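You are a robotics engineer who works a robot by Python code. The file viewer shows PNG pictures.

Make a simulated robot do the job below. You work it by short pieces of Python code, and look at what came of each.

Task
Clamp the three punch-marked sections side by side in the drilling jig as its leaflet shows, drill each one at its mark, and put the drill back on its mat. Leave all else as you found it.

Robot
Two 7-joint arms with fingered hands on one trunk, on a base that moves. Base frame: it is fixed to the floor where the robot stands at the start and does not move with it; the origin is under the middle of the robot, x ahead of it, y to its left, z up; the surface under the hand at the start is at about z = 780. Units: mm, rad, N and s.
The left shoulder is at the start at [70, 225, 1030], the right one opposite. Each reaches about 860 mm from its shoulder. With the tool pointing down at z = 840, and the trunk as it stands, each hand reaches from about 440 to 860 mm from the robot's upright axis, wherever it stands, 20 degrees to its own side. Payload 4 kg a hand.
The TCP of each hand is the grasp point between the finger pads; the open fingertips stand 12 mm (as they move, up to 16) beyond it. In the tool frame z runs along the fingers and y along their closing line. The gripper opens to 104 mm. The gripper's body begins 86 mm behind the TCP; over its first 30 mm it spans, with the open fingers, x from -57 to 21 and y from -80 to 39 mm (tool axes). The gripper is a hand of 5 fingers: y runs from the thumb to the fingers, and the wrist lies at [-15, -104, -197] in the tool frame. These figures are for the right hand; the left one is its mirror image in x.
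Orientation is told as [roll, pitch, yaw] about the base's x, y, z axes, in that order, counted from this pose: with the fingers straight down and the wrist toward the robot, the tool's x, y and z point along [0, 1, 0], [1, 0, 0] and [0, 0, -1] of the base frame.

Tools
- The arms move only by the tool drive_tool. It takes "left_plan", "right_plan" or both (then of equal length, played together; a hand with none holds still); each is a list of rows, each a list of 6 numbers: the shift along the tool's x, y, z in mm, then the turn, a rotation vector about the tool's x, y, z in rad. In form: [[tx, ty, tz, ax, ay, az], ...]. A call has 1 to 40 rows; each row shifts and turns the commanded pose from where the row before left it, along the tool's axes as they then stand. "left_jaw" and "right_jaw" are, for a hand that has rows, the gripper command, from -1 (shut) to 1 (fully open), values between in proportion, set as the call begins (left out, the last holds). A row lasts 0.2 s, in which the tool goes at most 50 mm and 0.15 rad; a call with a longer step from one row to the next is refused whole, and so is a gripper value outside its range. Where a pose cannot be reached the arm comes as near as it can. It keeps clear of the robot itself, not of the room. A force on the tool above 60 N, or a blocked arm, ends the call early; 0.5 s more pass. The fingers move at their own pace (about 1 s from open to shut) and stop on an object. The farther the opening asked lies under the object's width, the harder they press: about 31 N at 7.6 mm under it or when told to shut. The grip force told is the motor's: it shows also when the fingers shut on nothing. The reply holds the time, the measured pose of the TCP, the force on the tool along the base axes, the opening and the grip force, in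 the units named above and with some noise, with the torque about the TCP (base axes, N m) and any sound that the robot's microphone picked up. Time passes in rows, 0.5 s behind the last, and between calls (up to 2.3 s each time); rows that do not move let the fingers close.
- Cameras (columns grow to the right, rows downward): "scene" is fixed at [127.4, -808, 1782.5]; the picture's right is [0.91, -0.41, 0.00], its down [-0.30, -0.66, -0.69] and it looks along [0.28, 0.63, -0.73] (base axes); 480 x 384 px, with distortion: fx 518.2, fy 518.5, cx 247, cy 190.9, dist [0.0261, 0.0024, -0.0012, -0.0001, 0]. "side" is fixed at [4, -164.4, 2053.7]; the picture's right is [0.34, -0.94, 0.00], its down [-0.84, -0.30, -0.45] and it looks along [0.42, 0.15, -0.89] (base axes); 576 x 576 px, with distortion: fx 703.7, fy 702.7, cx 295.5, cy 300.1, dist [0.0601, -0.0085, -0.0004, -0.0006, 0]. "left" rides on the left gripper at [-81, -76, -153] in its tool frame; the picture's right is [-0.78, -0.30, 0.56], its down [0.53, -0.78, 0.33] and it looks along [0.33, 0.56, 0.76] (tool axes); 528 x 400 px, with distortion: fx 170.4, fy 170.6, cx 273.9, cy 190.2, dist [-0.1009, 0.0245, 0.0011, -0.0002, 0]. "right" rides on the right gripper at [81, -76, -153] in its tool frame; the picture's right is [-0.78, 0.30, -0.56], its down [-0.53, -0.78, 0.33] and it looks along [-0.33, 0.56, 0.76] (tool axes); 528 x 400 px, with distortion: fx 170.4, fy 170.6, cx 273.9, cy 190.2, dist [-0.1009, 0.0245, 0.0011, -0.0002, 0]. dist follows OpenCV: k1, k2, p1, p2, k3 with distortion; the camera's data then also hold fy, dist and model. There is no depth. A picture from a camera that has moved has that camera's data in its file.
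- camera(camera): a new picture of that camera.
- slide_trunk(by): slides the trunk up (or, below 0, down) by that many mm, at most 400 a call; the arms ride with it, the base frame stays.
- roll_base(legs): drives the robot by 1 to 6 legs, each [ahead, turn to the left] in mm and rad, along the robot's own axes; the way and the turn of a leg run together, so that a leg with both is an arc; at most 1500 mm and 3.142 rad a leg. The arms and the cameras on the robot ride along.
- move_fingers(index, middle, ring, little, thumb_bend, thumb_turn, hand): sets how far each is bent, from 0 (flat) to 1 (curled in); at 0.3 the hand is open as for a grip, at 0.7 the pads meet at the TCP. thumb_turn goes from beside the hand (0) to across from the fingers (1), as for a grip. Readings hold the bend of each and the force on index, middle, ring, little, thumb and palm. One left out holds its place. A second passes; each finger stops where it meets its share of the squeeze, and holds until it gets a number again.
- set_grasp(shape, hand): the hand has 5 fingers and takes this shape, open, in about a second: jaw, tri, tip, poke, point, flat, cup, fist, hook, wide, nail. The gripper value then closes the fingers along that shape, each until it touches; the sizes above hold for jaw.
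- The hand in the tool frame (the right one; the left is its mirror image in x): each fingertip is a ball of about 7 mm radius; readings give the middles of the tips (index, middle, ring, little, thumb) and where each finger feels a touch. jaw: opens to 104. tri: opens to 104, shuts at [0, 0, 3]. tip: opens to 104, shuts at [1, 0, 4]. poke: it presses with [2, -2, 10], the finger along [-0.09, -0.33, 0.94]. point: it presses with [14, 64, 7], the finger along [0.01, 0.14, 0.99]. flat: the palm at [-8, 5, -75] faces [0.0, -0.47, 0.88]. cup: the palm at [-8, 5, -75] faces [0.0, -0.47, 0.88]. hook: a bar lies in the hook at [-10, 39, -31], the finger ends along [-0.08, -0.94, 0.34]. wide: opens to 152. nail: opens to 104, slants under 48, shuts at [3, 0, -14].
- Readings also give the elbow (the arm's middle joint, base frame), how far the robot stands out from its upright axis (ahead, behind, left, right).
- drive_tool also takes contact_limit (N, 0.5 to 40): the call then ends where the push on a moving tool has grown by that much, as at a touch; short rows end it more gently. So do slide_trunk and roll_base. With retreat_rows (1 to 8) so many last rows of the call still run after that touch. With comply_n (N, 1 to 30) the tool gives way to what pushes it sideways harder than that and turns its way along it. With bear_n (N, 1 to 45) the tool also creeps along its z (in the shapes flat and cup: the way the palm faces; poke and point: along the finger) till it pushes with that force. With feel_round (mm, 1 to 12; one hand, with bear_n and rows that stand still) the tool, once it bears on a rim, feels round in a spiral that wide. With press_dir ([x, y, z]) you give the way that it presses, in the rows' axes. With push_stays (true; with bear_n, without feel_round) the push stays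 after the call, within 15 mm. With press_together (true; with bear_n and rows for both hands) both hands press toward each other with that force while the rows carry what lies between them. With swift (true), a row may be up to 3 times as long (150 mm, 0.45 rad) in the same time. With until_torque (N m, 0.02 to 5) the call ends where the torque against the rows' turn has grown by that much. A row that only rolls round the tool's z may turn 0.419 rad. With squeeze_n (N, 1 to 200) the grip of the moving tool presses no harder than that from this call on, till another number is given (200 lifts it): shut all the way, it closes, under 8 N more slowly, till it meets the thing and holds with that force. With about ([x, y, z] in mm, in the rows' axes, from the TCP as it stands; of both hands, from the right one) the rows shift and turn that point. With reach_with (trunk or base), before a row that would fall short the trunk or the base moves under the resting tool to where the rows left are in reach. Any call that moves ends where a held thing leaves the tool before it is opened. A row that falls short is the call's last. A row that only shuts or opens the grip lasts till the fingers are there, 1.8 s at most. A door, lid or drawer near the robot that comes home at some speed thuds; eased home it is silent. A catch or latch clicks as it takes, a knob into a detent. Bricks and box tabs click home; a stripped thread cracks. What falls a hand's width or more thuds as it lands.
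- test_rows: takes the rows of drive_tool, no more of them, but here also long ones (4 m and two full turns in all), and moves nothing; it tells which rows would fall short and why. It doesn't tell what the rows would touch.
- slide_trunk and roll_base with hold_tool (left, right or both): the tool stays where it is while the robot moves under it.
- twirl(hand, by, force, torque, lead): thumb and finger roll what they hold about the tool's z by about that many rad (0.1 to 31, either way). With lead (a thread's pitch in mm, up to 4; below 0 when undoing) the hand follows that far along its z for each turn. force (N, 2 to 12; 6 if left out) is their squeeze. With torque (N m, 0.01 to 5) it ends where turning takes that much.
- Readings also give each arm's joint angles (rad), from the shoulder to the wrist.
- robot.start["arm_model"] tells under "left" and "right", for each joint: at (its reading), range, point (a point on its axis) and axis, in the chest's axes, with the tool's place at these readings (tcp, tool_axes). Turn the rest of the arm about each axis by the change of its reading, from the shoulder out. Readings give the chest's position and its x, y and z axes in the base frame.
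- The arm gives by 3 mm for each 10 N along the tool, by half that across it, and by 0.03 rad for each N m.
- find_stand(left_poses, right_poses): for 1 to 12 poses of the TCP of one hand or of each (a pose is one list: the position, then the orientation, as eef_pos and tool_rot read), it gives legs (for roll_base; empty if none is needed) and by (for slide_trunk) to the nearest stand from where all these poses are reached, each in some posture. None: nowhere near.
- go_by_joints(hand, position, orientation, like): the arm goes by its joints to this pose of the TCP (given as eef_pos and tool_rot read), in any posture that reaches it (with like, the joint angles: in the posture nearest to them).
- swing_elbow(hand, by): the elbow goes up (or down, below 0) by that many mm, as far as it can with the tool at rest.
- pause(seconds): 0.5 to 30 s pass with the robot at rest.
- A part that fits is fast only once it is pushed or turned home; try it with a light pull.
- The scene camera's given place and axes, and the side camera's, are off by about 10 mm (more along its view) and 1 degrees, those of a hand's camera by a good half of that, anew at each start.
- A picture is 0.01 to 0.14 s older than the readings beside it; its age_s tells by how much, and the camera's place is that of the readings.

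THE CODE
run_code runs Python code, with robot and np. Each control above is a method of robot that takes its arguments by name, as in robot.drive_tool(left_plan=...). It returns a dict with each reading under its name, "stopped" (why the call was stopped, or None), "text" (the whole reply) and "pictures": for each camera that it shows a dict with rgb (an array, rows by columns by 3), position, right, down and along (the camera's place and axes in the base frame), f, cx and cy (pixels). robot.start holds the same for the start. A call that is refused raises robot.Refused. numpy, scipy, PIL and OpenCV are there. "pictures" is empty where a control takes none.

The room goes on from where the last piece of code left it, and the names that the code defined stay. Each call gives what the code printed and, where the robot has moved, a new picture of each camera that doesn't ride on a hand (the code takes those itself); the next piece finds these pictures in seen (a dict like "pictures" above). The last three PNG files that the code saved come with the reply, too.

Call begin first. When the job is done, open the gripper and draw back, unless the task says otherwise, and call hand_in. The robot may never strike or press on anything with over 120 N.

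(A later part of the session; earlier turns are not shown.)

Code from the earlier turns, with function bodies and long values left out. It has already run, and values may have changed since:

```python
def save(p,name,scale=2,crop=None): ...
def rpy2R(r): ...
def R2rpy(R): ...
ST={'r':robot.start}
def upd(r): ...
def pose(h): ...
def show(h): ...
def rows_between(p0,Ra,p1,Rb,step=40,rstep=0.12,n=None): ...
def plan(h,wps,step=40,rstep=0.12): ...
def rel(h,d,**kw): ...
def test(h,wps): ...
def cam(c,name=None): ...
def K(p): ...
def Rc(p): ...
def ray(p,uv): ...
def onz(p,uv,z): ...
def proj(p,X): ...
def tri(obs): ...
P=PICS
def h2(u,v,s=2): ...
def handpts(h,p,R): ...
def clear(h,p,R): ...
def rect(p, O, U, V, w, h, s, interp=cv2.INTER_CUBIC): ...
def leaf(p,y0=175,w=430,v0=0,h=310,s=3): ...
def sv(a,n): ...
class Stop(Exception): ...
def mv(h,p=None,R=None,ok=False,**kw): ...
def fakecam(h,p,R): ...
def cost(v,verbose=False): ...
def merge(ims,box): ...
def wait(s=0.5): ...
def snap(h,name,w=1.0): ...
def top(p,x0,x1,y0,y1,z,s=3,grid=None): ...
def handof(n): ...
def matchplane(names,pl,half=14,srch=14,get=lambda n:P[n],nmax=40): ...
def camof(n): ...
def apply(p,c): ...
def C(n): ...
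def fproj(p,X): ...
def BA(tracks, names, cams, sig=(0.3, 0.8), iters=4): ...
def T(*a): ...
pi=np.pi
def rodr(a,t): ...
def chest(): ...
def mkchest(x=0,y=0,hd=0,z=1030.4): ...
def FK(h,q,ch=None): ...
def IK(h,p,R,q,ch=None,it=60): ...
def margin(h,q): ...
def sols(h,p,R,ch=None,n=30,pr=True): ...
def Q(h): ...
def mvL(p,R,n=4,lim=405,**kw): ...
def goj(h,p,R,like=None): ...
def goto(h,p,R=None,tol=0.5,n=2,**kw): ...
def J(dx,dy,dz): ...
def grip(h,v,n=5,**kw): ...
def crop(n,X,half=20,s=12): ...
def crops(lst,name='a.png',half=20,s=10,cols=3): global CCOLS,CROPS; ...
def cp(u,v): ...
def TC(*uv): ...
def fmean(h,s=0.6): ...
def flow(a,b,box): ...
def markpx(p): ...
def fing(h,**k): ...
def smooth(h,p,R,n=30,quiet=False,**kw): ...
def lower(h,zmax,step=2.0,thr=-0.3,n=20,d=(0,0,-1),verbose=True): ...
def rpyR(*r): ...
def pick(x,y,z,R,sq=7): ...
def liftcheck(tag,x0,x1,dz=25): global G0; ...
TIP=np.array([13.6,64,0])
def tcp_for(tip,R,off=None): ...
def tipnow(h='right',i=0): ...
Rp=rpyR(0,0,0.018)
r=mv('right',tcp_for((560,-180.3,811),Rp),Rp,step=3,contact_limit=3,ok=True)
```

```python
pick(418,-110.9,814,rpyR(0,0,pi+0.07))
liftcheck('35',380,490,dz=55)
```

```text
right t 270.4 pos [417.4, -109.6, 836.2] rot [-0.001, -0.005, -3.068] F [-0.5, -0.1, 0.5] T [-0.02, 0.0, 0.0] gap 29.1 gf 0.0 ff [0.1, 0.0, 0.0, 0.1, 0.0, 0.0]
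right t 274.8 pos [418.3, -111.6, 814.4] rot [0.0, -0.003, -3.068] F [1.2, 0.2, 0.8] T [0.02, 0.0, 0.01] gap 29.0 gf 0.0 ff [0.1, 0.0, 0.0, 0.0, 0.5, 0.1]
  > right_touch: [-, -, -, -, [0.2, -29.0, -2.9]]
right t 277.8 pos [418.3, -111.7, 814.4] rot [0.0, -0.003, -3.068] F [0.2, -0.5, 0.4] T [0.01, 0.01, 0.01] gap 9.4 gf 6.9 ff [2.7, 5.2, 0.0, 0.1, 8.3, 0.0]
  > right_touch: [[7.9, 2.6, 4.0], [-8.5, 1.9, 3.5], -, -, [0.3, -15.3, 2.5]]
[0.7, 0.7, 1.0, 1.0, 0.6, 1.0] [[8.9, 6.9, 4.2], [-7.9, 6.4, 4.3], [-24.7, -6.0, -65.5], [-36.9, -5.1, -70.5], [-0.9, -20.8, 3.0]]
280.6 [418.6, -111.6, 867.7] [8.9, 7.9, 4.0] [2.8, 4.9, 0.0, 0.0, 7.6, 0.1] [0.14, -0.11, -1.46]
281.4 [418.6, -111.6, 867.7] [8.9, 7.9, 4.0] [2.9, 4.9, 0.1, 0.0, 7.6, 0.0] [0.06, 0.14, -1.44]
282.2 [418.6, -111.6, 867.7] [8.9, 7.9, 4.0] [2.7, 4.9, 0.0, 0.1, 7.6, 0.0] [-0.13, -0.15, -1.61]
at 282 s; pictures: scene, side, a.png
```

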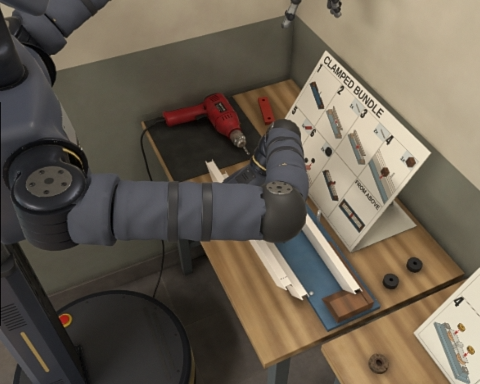

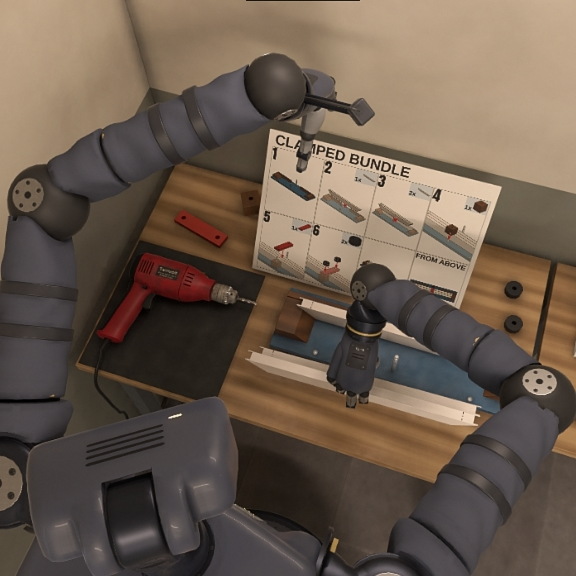

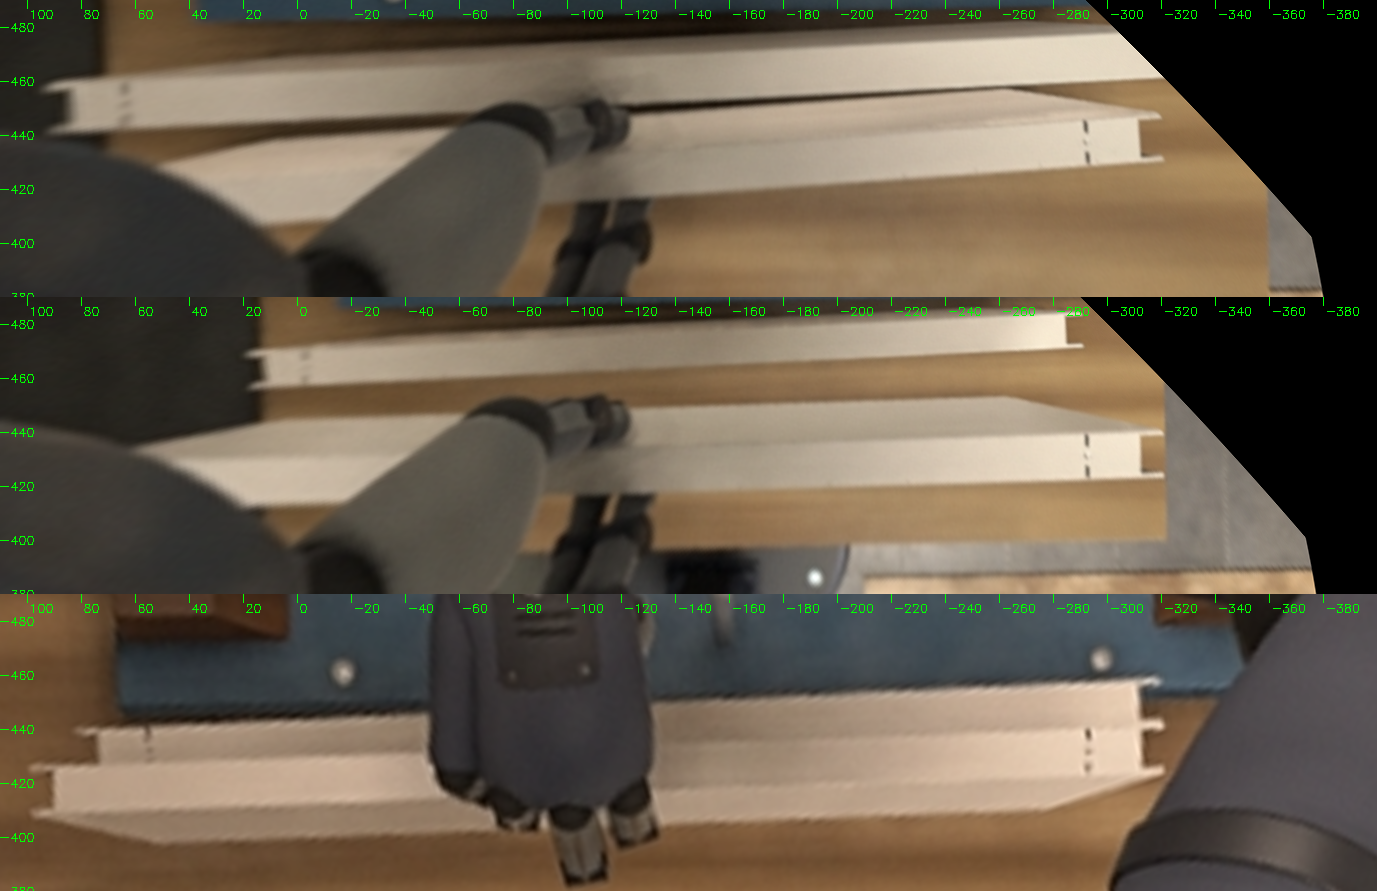

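```python
smooth('right',(420,-125,915),None,10)
smooth('right',(440,-140,915),(0,0,pi/2),34)
smooth('right',(480,-170,915),(0,0,0.054),34)
smooth('right',(534,-176.5,910),(0,0,0.054),12)
snap('right','R36',1); P['s17']=cam('side'); z=pose('right')[0][2]+5.6
sv(np.vstack([top(C(n),490,610,-400,80,z,2.9,20) for n in('R36','s17')]),'a.png')
```

```text
right t 284.7 pos [418.7, -124.4, 915.9] rot [-0.001, -0.004, -3.077] F [-0.3, 0.1, -1.6] T [-0.02, 0.01, -0.02] gap 9.8 gf 7.3 ff [2.3, 5.4, 0.0, 0.0, 7.6, 0.0]
  > right_touch: [[10.1, 2.0, 4.2], [-8.3, 0.2, 3.7], -, -, [-0.8, -17.5, 2.6]]
right t 291.6 pos [442.2, -141.3, 916.2] rot [-0.003, -0.002, 1.578] F [0.6, 0.3, -1.9] T [-0.02, -0.01, -0.02] gap 9.0 gf 7.4 ff [2.5, 5.1, 0.0, 0.0, 7.7, 0.0]
  > right_touch: [[8.6, 2.0, 4.4], [-8.1, 0.8, 4.4], -, -, [-0.1, -16.5, 2.8]]
right t 298.9 pos [477.4, -169.9, 915.3] rot [0.0, -0.006, 0.055] F [0.3, 0.9, -1.3] T [-0.01, -0.03, -0.03] gap 9.0 gf 6.9 ff [2.8, 4.5, 0.1, 0.1, 7.3, 0.1]
  > right_touch: [[8.9, 2.2, 4.5], [-8.7, 0.4, 3.8], -, -, [-0.7, -16.4, 3.1]]
right t 302.0 pos [535.0, -178.4, 909.6] rot [-0.002, 0.004, 0.048] F [-0.1, 0.2, -1.9] T [-0.02, -0.06, -0.04] gap 9.3 gf 6.8 ff [2.3, 5.1, 0.0, 0.0, 7.3, 0.1]
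  > right_touch: [[8.2, 2.6, 4.3], [-6.8, 2.2, 3.6], -, -, [0.0, -16.6, 2.6]]
at 303 s; pictures: scene, side, a.png
```

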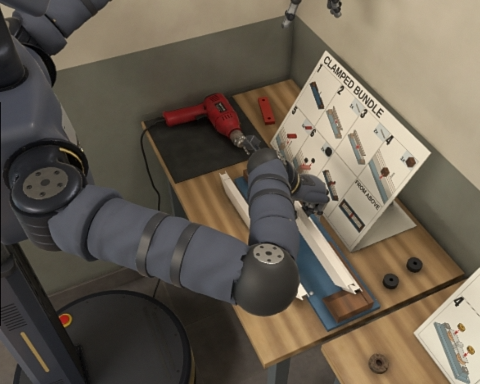

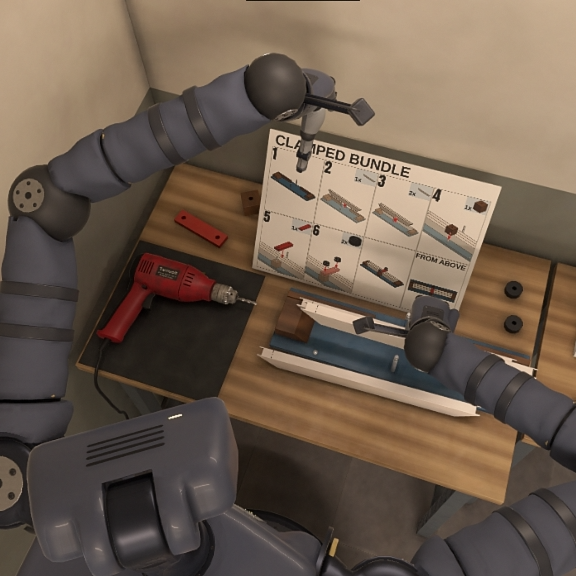

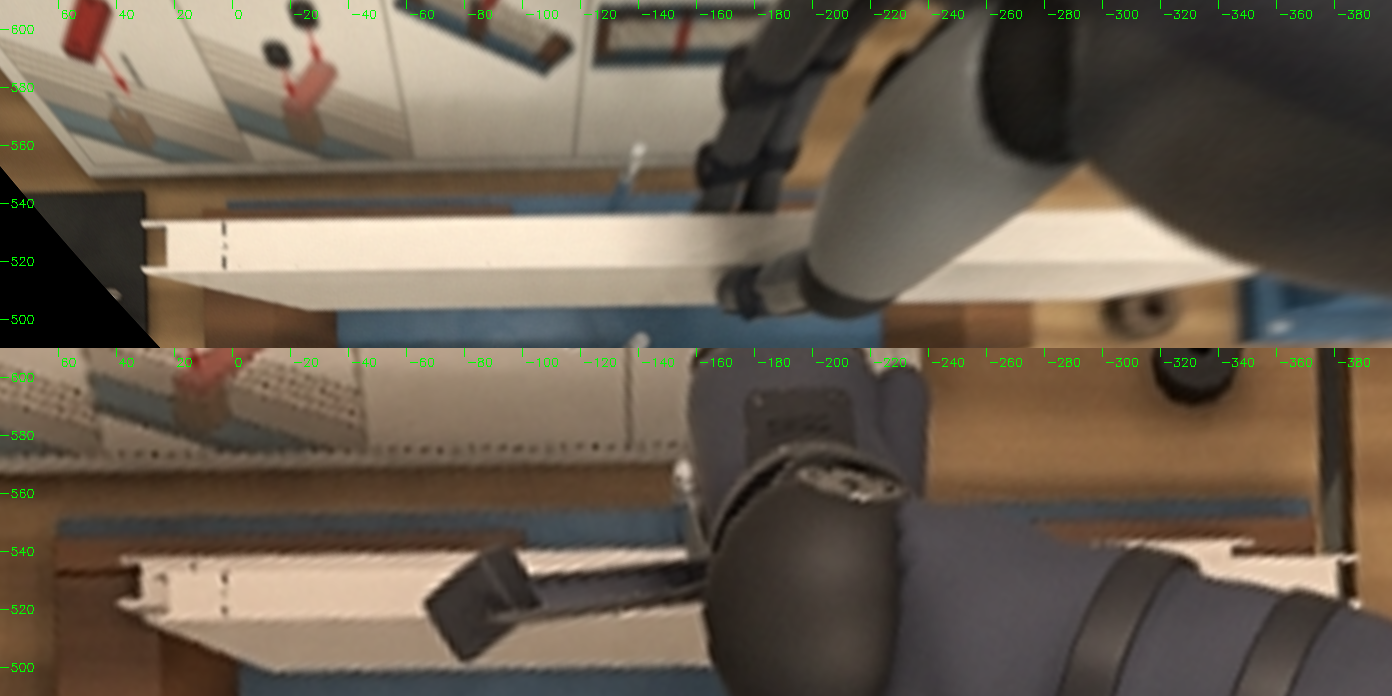

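```python
smooth('right',(535,-177,865),(0,0,0.054),10)
smooth('right',(535,-177,841),(0,0,0.054),8)
lower('right',830)
snap('right','R37',0); print(ST['r']['right_bend'])
fing('right',index=0.65,middle=0.65,thumb_bend=0.56)
snap('right','R38',0.5); show('right')
sv(np.vstack([top(C(n),490,610,-400,80,832,2.9,20) for n in('R37','R38')]),'a.png')
```

```text
right t 305.3 pos [535.9, -177.4, 864.1] rot [0.0, 0.005, 0.055] F [0.2, 1.4, -1.3] T [0.0, 0.02, -0.02] gap 9.6 gf 6.7 ff [2.5, 5.3, 0.0, 0.0, 7.7, 0.0]
  > right_touch: [[9.9, 1.9, 4.0], [-8.6, 1.9, 4.4], -, -, [-1.0, -16.1, 2.4]]
right t 307.2 pos [534.7, -175.0, 840.9] rot [-0.006, -0.004, 0.057] F [0.2, -0.1, -1.9] T [0.0, 0.01, -0.04] gap 9.6 gf 6.8 ff [2.3, 5.5, 0.1, 0.1, 7.9, 0.1]
  > right_touch: [[9.2, 2.1, 4.1], [-8.2, 2.3, 3.6], -, -, [-0.9, -16.2, 3.2]]
[ 533.9 -176.1  838.9] [ 0.2   0.27 -1.66]
[ 533.4 -175.2  837.9] [0.25 0.76 0.6 ]
[0.69, 0.7, 1.0, 1.0, 0.62, 1.0]
[0.65, 0.65, 1.0, 1.0, 0.57, 1.0] [0.1, 0.0, 0.1, 0.0, 0.1, 0.1] [[6.2, 14.0, 4.2], [-9.9, 13.6, 3.8], [-24.5, -4.1, -64.4], [-36.9, -5.1, -70.5], [-3.4, -26.8, 2.9]]
right t 311.1 pos [533.9, -175.4, 836.0] rot [-0.006, -0.004, 0.057] F [-0.1, -0.9, -0.3] T [-0.01, 0.03, 0.02] gap 25.4 gf 0.2 ff [0.0, 0.1, 0.0, 0.0, 0.0, 0.0]
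at 311 s; pictures: scene, side, a.png
```

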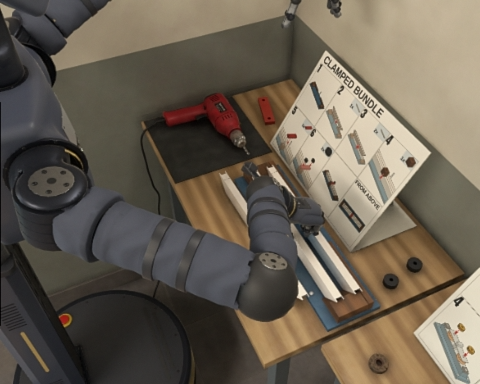

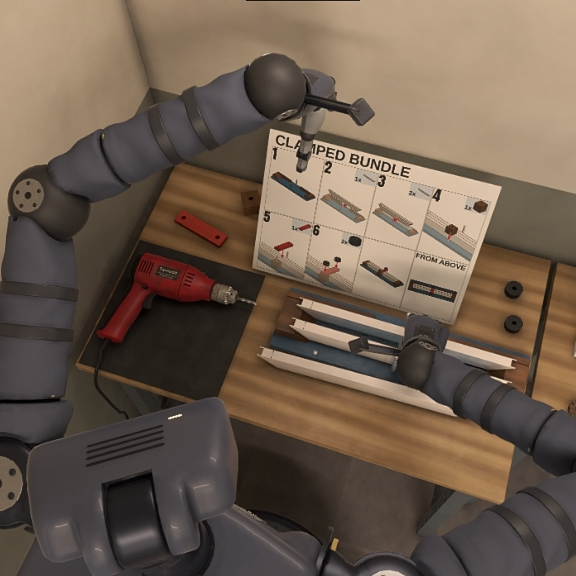

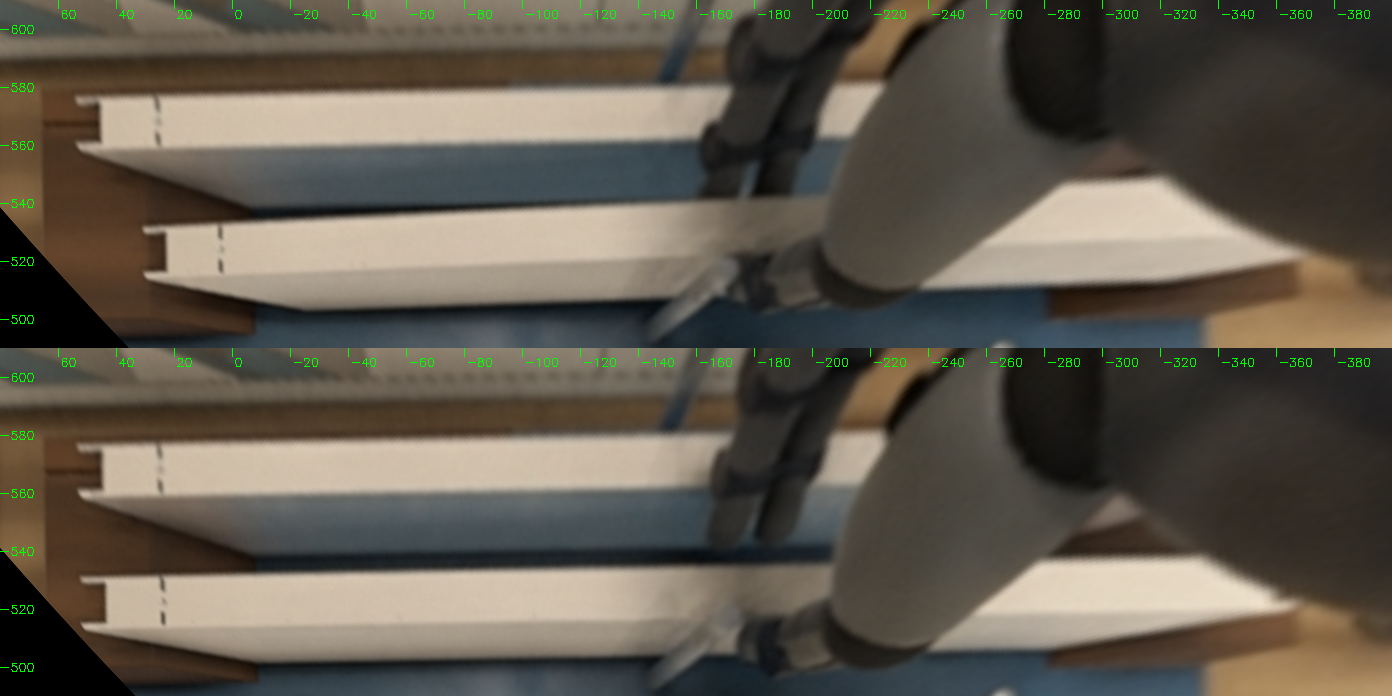

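```python
rel('right',(0,-4,45),step=12); mv('right',(480,-195,900),Rp)
upd(robot.set_grasp(shape='point',hand='right'))
Rp2=rpyR(0,0.04,0.018)
goto('right',tcp_for((503,-181,850),Rp2),Rp2)
mv('right',tcp_for((503,-181,813),Rp2),Rp2,step=6,contact_limit=3); print(tipnow())
r=mv('right',tcp_for((542,-180.3,811),Rp2),Rp2,step=3,contact_limit=3,ok=True); print(tipnow())
snap('right','R39',0.5); show('right')
rel('right',(-8,0,0),quiet=True); rel('right',(0,0,70))
snap('right','R40',1); P['s18']=cam('side')
sv(np.vstack([top(C(n),440,610,-400,100,832,2.8,20) for n in('R40','s18')]),'a.png')
```

```text
right t 312.4 pos [534.4, -179.4, 885.3] rot [-0.006, -0.004, 0.057] F [0.4, -0.2, 0.3] T [-0.02, 0.0, 0.02] gap 25.4 gf 0.0 ff [0.0, 0.1, 0.1, 0.0, 0.1, 0.0]
right t 313.2 pos [478.8, -195.8, 899.3] rot [0.007, -0.002, 0.014] F [0.0, 0.3, 0.2] T [-0.01, -0.01, -0.02] gap 25.4 gf 0.0 ff [0.0, 0.0, 0.1, 0.0, 0.0, 0.0]
right t 318.0 pos [442.6, -195.3, 852.0] rot [0.005, 0.042, 0.014] F [0.6, 0.3, -0.1] T [0.0, 0.0, -0.02] gap 0.0 gf 0.0 ff [0.0, 0.0, 0.0, 0.0, 0.1, 0.0]
right t 319.9 pos [437.9, -195.5, 817.0] rot [-0.006, 0.045, 0.024] F [0.6, 0.2, -0.5] T [0.01, 0.02, -0.01] gap 0.0 gf 0.1 ff [0.1, 0.0, 0.0, 0.0, 0.1, 0.0]
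[ 499.886 -180.308  814.111]
right t 323.0 pos [478.6, -195.3, 814.5] rot [-0.002, 0.033, 0.015] F [-2.1, 1.0, 0.4] T [-0.04, -0.05, 0.06] gap 95.7 gf 0.1 ff [2.5, 0.0, 0.0, 0.0, 0.0, 0.1]
  > right_touch: [[9.6, 67.6, -1.8], -, -, -, -]
[ 540.635 -181.67   811.42 ]
right t 323.5 pos [478.6, -195.5, 814.3] rot [-0.002, 0.033, 0.015] F [-3.6, -0.6, 0.7] T [0.02, -0.05, 0.03] gap 95.7 gf 0.1 ff [3.6, 0.0, 0.1, 0.0, 0.0, 0.0]
  > right_touch: [[10.1, 68.6, -2.1], -, -, -, -]
right t 325.1 pos [470.5, -195.7, 884.1] rot [-0.002, 0.033, 0.013] F [0.4, 0.5, -0.9] T [0.02, -0.01, 0.01] gap 0.0 gf 0.1 ff [0.0, 0.0, 0.0, 0.0, 0.1, 0.0]
at 326 s; pictures: scene, side, a.png
```

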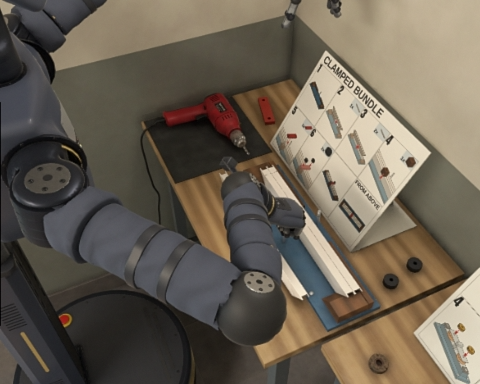

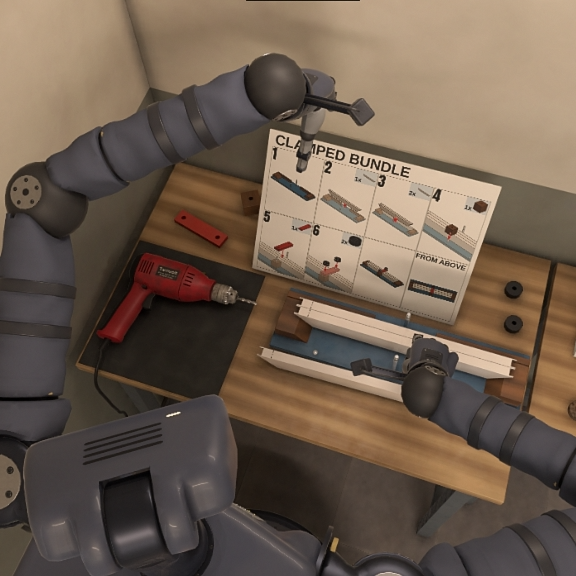

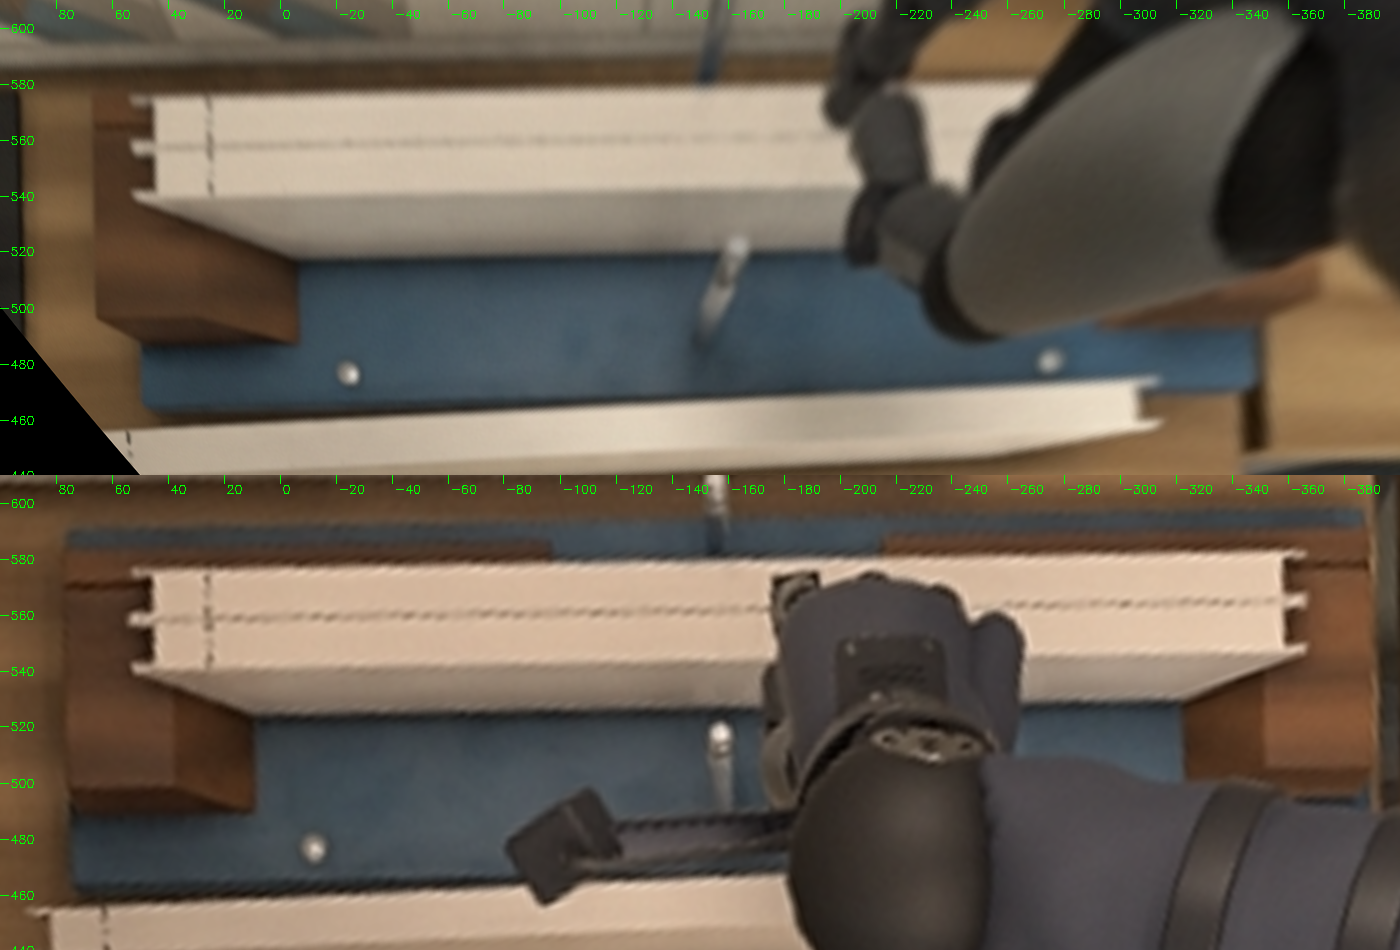

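```python
mv('right',(460,-118,900),(0,0,0.05))
upd(robot.set_grasp(shape='tri',hand='right')); grip('right',-0.45,5)
snap('right','R41',0.5); P['s19']=cam('side')
sv(np.vstack([top(C(n),420,520,-350,110,820,3,20) for n in('R41','s19')]),'a.png')
```

```text
right t 327.1 pos [461.2, -118.0, 901.0] rot [0.001, 0.003, 0.048] F [-0.2, -0.7, 0.9] T [-0.01, 0.01, 0.01] gap 0.0 gf 0.0 ff [0.0, 0.0, 0.0, 0.1, 0.1, 0.0]
right t 330.4 pos [461.2, -118.5, 900.9] rot [0.003, 0.003, 0.048] F [0.8, 0.0, 0.5] T [-0.01, -0.02, 0.01] gap 29.0 gf 0.1 ff [0.1, 0.0, 0.1, 0.0, 0.0, 0.0]
[0.59, 0.59, 0.95, 0.96, 0.59, 1.0] [[7.8, 21.9, 4.4], [-8.9, 20.6, 4.0], [-25.0, -7.0, -55.4], [-36.9, -7.7, -60.7], [-0.2, -21.9, 3.3]]
at 331 s; pictures: scene, side, a.png
```

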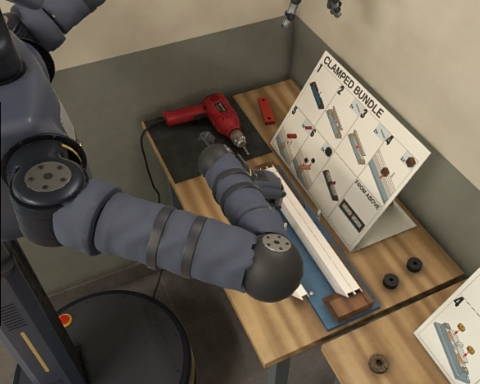

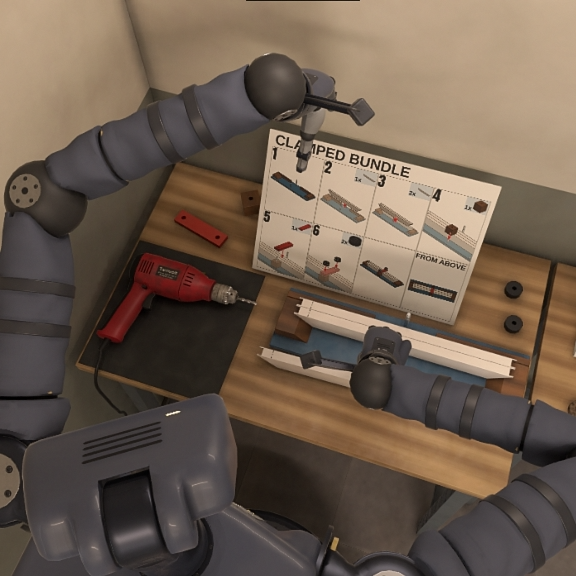

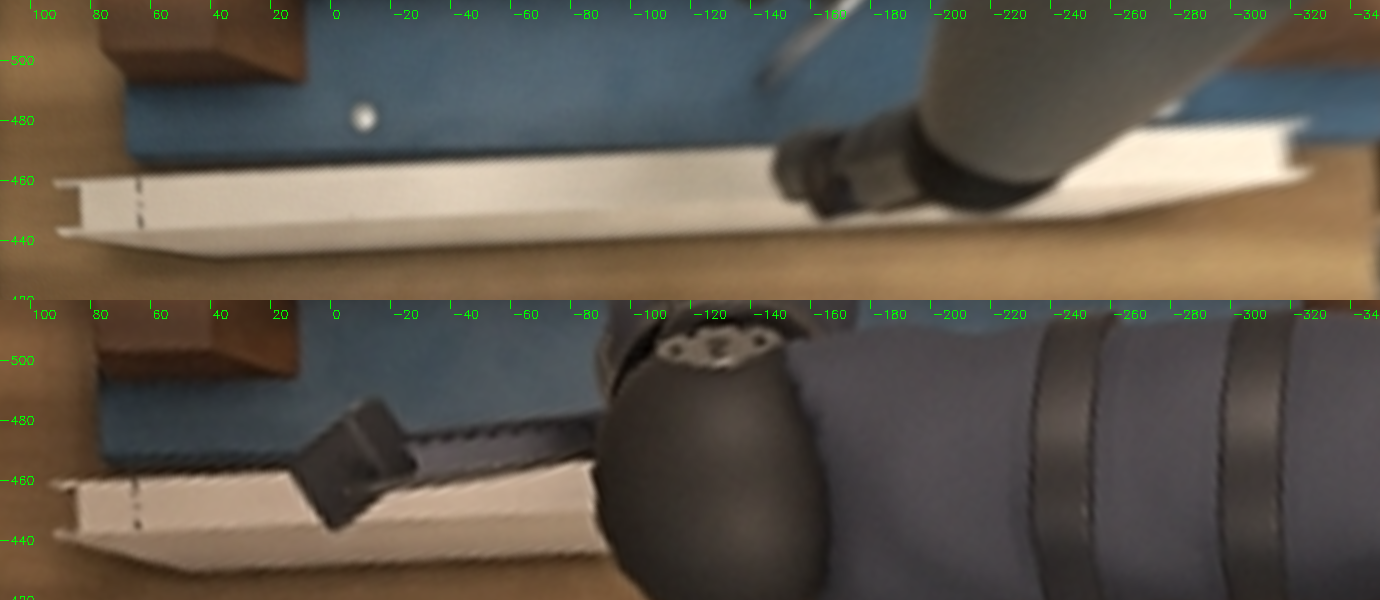

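```python
pick(460,-117.6,815.5,rpyR(0,0,0.048))
liftcheck('42',420,520,dz=30)
```

```text
right t 333.8 pos [461.4, -116.8, 837.8] rot [0.005, 0.003, 0.044] F [-0.1, 0.2, -0.1] T [-0.01, -0.05, 0.01] gap 29.0 gf 0.1 ff [0.0, 0.1, 0.0, 0.0, 0.0, 0.0]
right t 337.9 pos [461.3, -116.9, 814.8] rot [0.001, -0.003, 0.043] F [-0.5, -0.9, 0.1] T [0.01, 0.0, 0.04] gap 29.0 gf 0.1 ff [0.2, 0.1, 0.0, 0.0, 0.0, 0.0]
right t 340.5 pos [461.0, -116.9, 814.6] rot [-0.002, -0.004, 0.044] F [-0.8, -0.8, -0.3] T [-0.02, -0.03, 0.02] gap 14.4 gf 7.7 ff [2.5, 4.0, 0.0, 0.0, 6.7, 0.0]
  > right_touch: [[8.0, 8.4, 3.5], [-9.4, 7.8, 3.8], -, -, [0.4, -9.5, 2.6]]
[0.66, 0.65, 1.0, 1.0, 0.64, 1.0] [[7.6, 13.0, 2.1], [-9.2, 13.4, 4.6], [-25.3, -6.4, -64.8], [-37.0, -6.1, -70.6], [0.3, -15.3, 3.1]]
343.4 [460.8, -117.7, 844.5] [8.4, 13.9, 3.0] [2.8, 3.6, 0.0, 0.0, 6.5, 0.1] [0.07, 0.14, -1.78]
344.2 [460.8, -117.6, 844.5] [8.4, 13.9, 3.0] [2.9, 3.6, 0.1, 0.1, 6.4, 0.0] [-0.06, 0.05, -1.65]
345.0 [460.8, -117.7, 844.5] [8.4, 13.9, 3.0] [2.7, 3.6, 0.0, 0.0, 6.5, 0.0] [0.06, 0.1, -1.74]
at 345 s; pictures: scene, side, a.png
```

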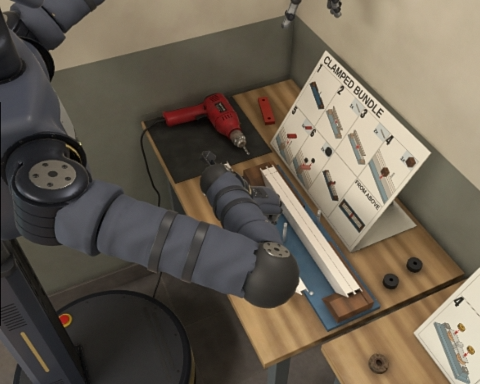

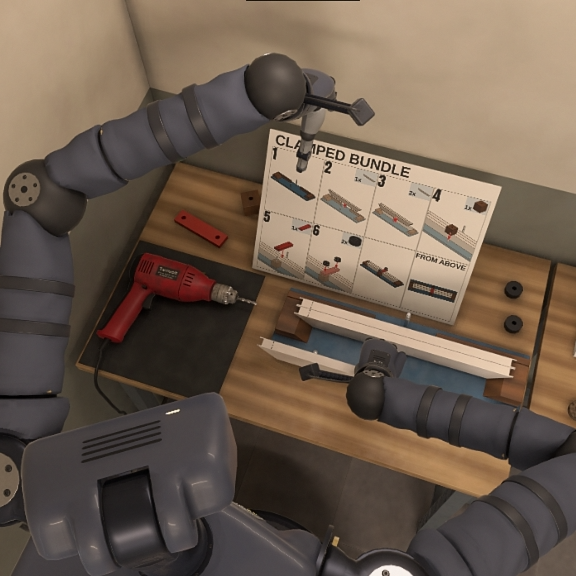

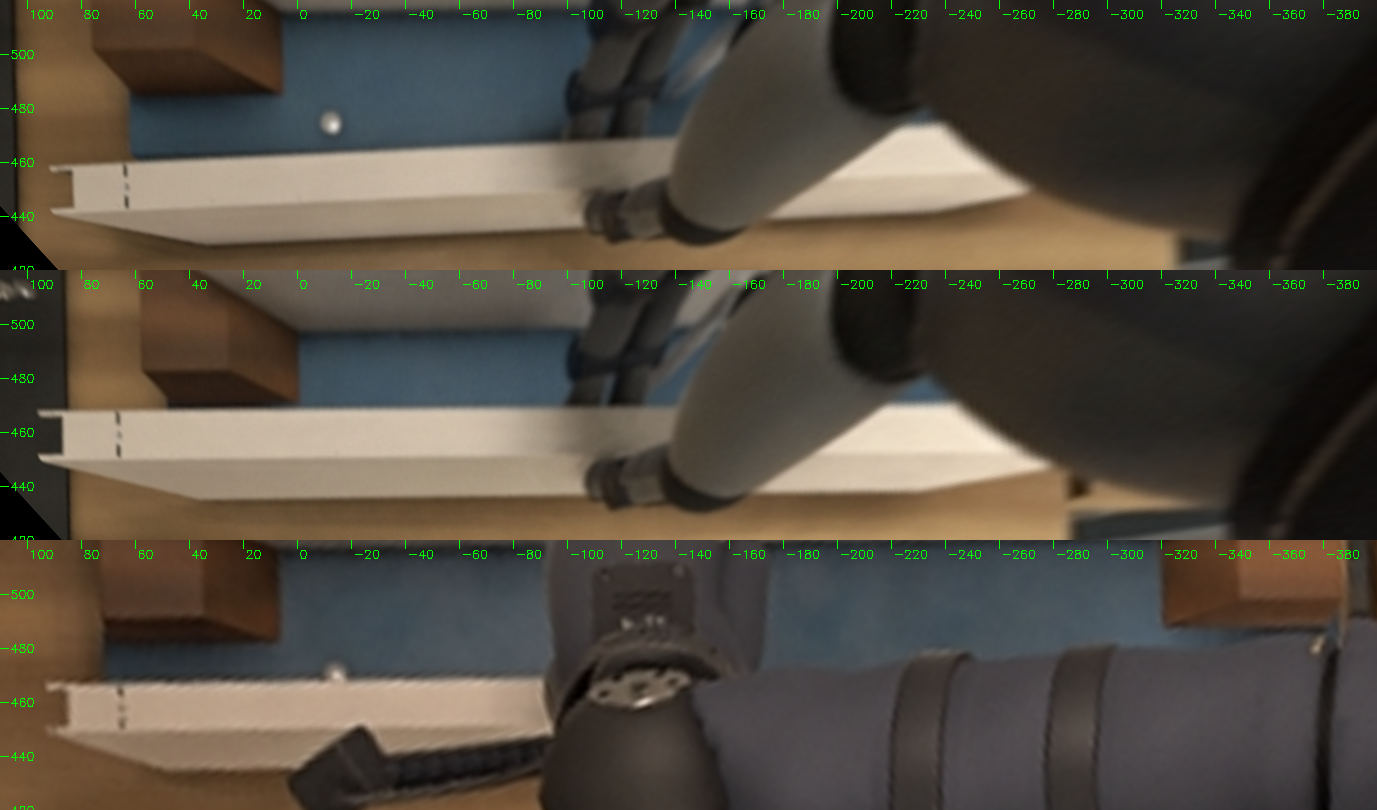

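```python
smooth('right',(460,-140,912),(0,0,0.052),14)
smooth('right',(523,-180,908),(0,0,0.052),14)
goto('right',(523,-180,900),(0,0,0.052),step=5)
snap('right','R43',1); P['s20']=cam('side'); z=pose('right')[0][2]+5.4
sv(np.vstack([top(C(n),490,610,-400,80,z,2.9,20) for n in('R43','s20')]),'a.png')
```

```text
right t 348.1 pos [459.2, -140.6, 912.7] rot [-0.002, 0.006, 0.053] F [-0.2, 0.0, -2.2] T [-0.02, 0.03, 0.01] gap 15.0 gf 7.1 ff [2.2, 4.0, 0.1, 0.0, 6.2, 0.0]
  > right_touch: [[7.8, 8.0, 2.5], [-9.5, 8.2, 4.0], -, -, [-0.4, -10.5, 3.0]]
right t 351.2 pos [525.8, -180.4, 910.1] rot [0.002, -0.005, 0.054] F [-0.3, -0.2, -0.8] T [-0.03, 0.01, 0.01] gap 15.0 gf 7.5 ff [2.2, 3.9, 0.1, 0.1, 6.2, 0.0]
  > right_touch: [[9.5, 7.8, 2.3], [-8.5, 8.6, 3.9], -, -, [-0.2, -9.6, 2.7]]
right t 354.7 pos [523.1, -178.2, 900.2] rot [-0.001, 0.005, 0.047] F [0.5, 0.4, -1.9] T [-0.04, -0.02, -0.01] gap 15.0 gf 7.2 ff [2.2, 4.0, 0.0, 0.1, 6.2, 0.1]
  > right_touch: [[9.1, 8.0, 3.2], [-8.7, 8.0, 4.0], -, -, [-0.2, -9.4, 2.0]]
at 356 s; pictures: scene, side, a.png
```

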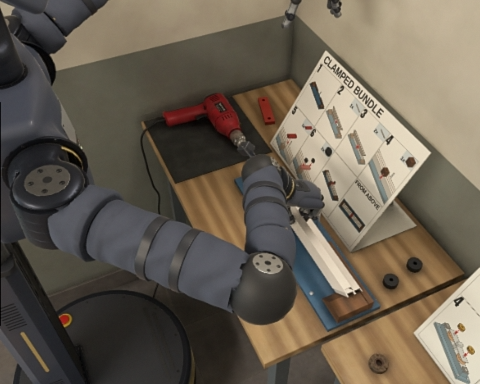

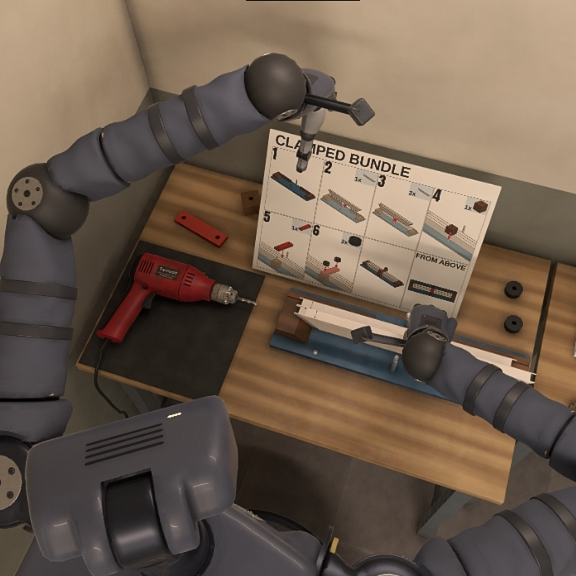

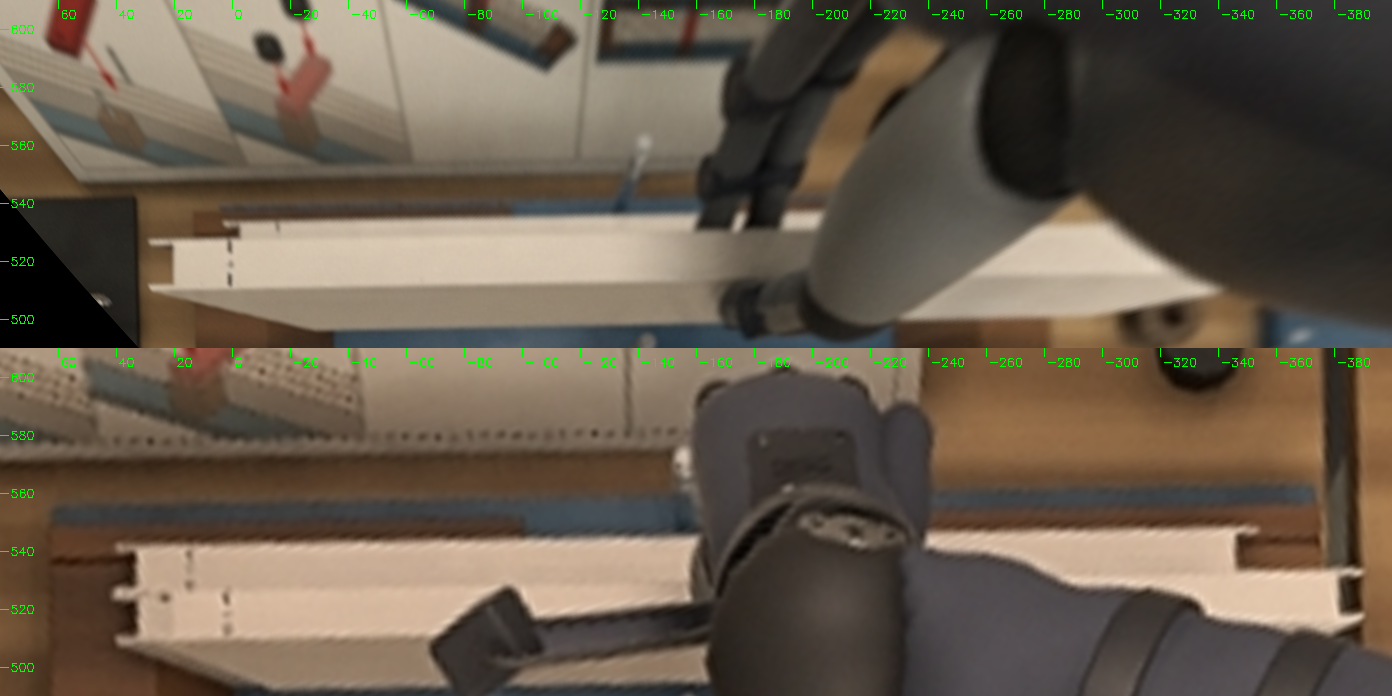

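```python
mv('right',(524.3,-179,870),(0,0,0.048),step=5,contact_limit=3)
mv('right',(523.5,-179,843),(0,0,0.048),step=5,contact_limit=3)
lower('right',832)
snap('right','R44',0); show('right'); print(ST['r']['right_bend'])
sv(top(C('R44'),490,610,-400,80,832,2.9,20),'a.png')
```

```text
right t 357.4 pos [524.5, -180.8, 870.5] rot [-0.001, 0.005, 0.047] F [-0.4, -0.4, -2.0] T [-0.02, 0.02, -0.01] gap 14.5 gf 6.7 ff [2.1, 3.9, 0.1, 0.0, 6.0, 0.0]
  > right_touch: [[9.5, 7.9, 4.1], [-8.3, 7.6, 4.2], -, -, [0.8, -10.4, 2.9]]
right t 359.1 pos [523.1, -179.8, 841.9] rot [0.001, -0.007, 0.048] F [-0.9, 0.3, -1.4] T [0.01, -0.01, -0.01] gap 14.8 gf 6.6 ff [2.0, 4.7, 0.1, 0.1, 6.6, 0.0]
  > right_touch: [[9.3, 7.7, 4.3], [-8.6, 6.9, 4.7], -, -, [0.3, -10.0, 3.4]]
[ 523.5 -179.6  840.6] [-0.01  0.37 -1.33]
[ 523.7 -179.5  839.9] [0.02 0.54 0.72]
right t 361.2 pos [523.7, -179.5, 839.9] rot [-0.001, -0.007, 0.05] F [0.1, 1.0, 1.0] T [0.0, 0.02, 0.01] gap 14.8 gf 6.9 ff [2.1, 4.9, 0.0, 0.0, 7.0, 0.0]
  > right_touch: [[9.4, 8.3, 3.0], [-9.3, 6.6, 4.0], -, -, [-0.2, -9.7, 2.6]]
[0.66, 0.66, 1.0, 1.0, 0.64, 1.0]
at 361 s; pictures: scene, side, a.png
```

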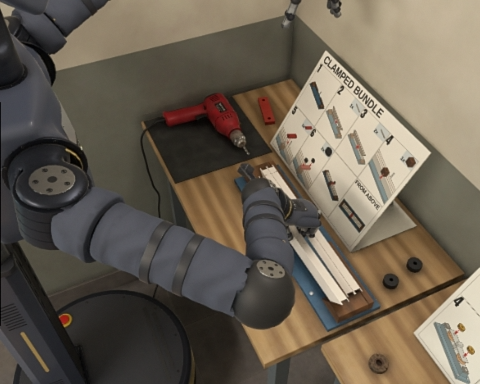

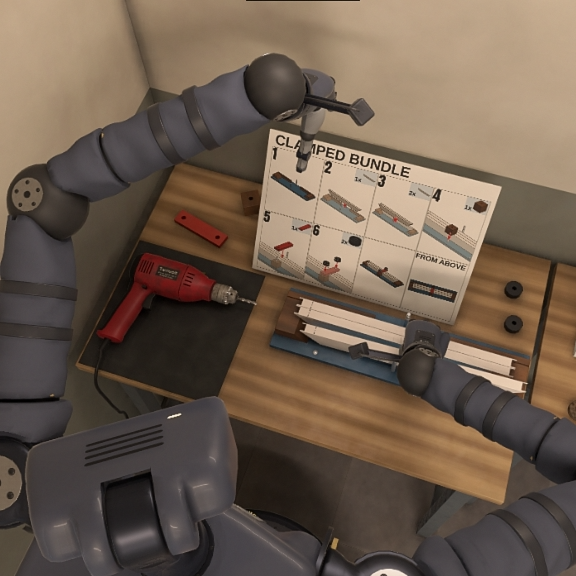

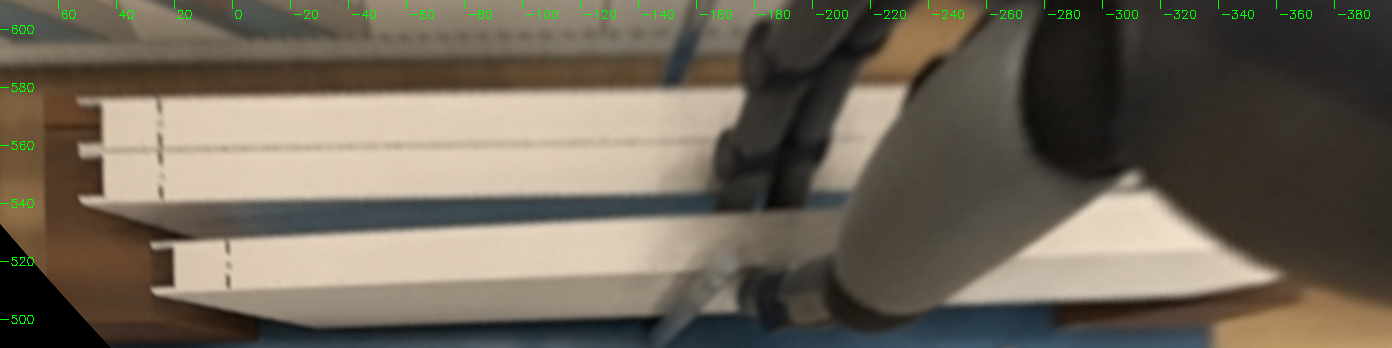

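```python
fing('right',index=0.63,middle=0.63,thumb_bend=0.58)
snap('right','R45',0.5)
rel('right',(0,-4,45),step=12); mv('right',(470,-200,900),Rp)
upd(robot.set_grasp(shape='point',hand='right'))
goto('right',tcp_for((499,-183,850),Rp),Rp)
snap('right','R46',0); P['s21']=cam('side')
sv(np.vstack([top(C(n),490,610,-400,80,832,2.9,20) for n in('R45','R46','s21')]),'a.png')
```

```text
[0.63, 0.64, 1.0, 1.0, 0.58, 1.0] [1.0, 2.0, 0.1, 0.1, 0.0, 0.0] [[8.6, 16.5, 3.4], [-8.5, 15.7, 3.2], [-25.2, -4.5, -65.3], [-37.1, -5.2, -71.1], [-2.0, -25.0, 2.2]]
right t 364.3 pos [522.3, -182.1, 884.4] rot [-0.001, -0.007, 0.048] F [0.4, 0.6, -0.4] T [-0.03, 0.0, 0.0] gap 26.2 gf 0.1 ff [0.1, 0.0, 0.1, 0.1, 0.1, 0.0]
right t 365.1 pos [472.4, -201.5, 901.1] rot [0.004, 0.003, 0.023] F [0.8, 0.6, 0.3] T [0.0, -0.01, 0.0] gap 26.2 gf 0.0 ff [0.1, 0.0, 0.1, 0.0, 0.1, 0.1]
right t 370.0 pos [434.3, -198.0, 850.5] rot [-0.002, 0.003, 0.015] F [-0.5, 0.3, 0.1] T [0.04, 0.0, 0.0] gap 96.1 gf 0.1 ff [0.1, 0.0, 0.0, 0.0, 0.1, 0.1]
at 370 s; pictures: scene, side, a.png
```

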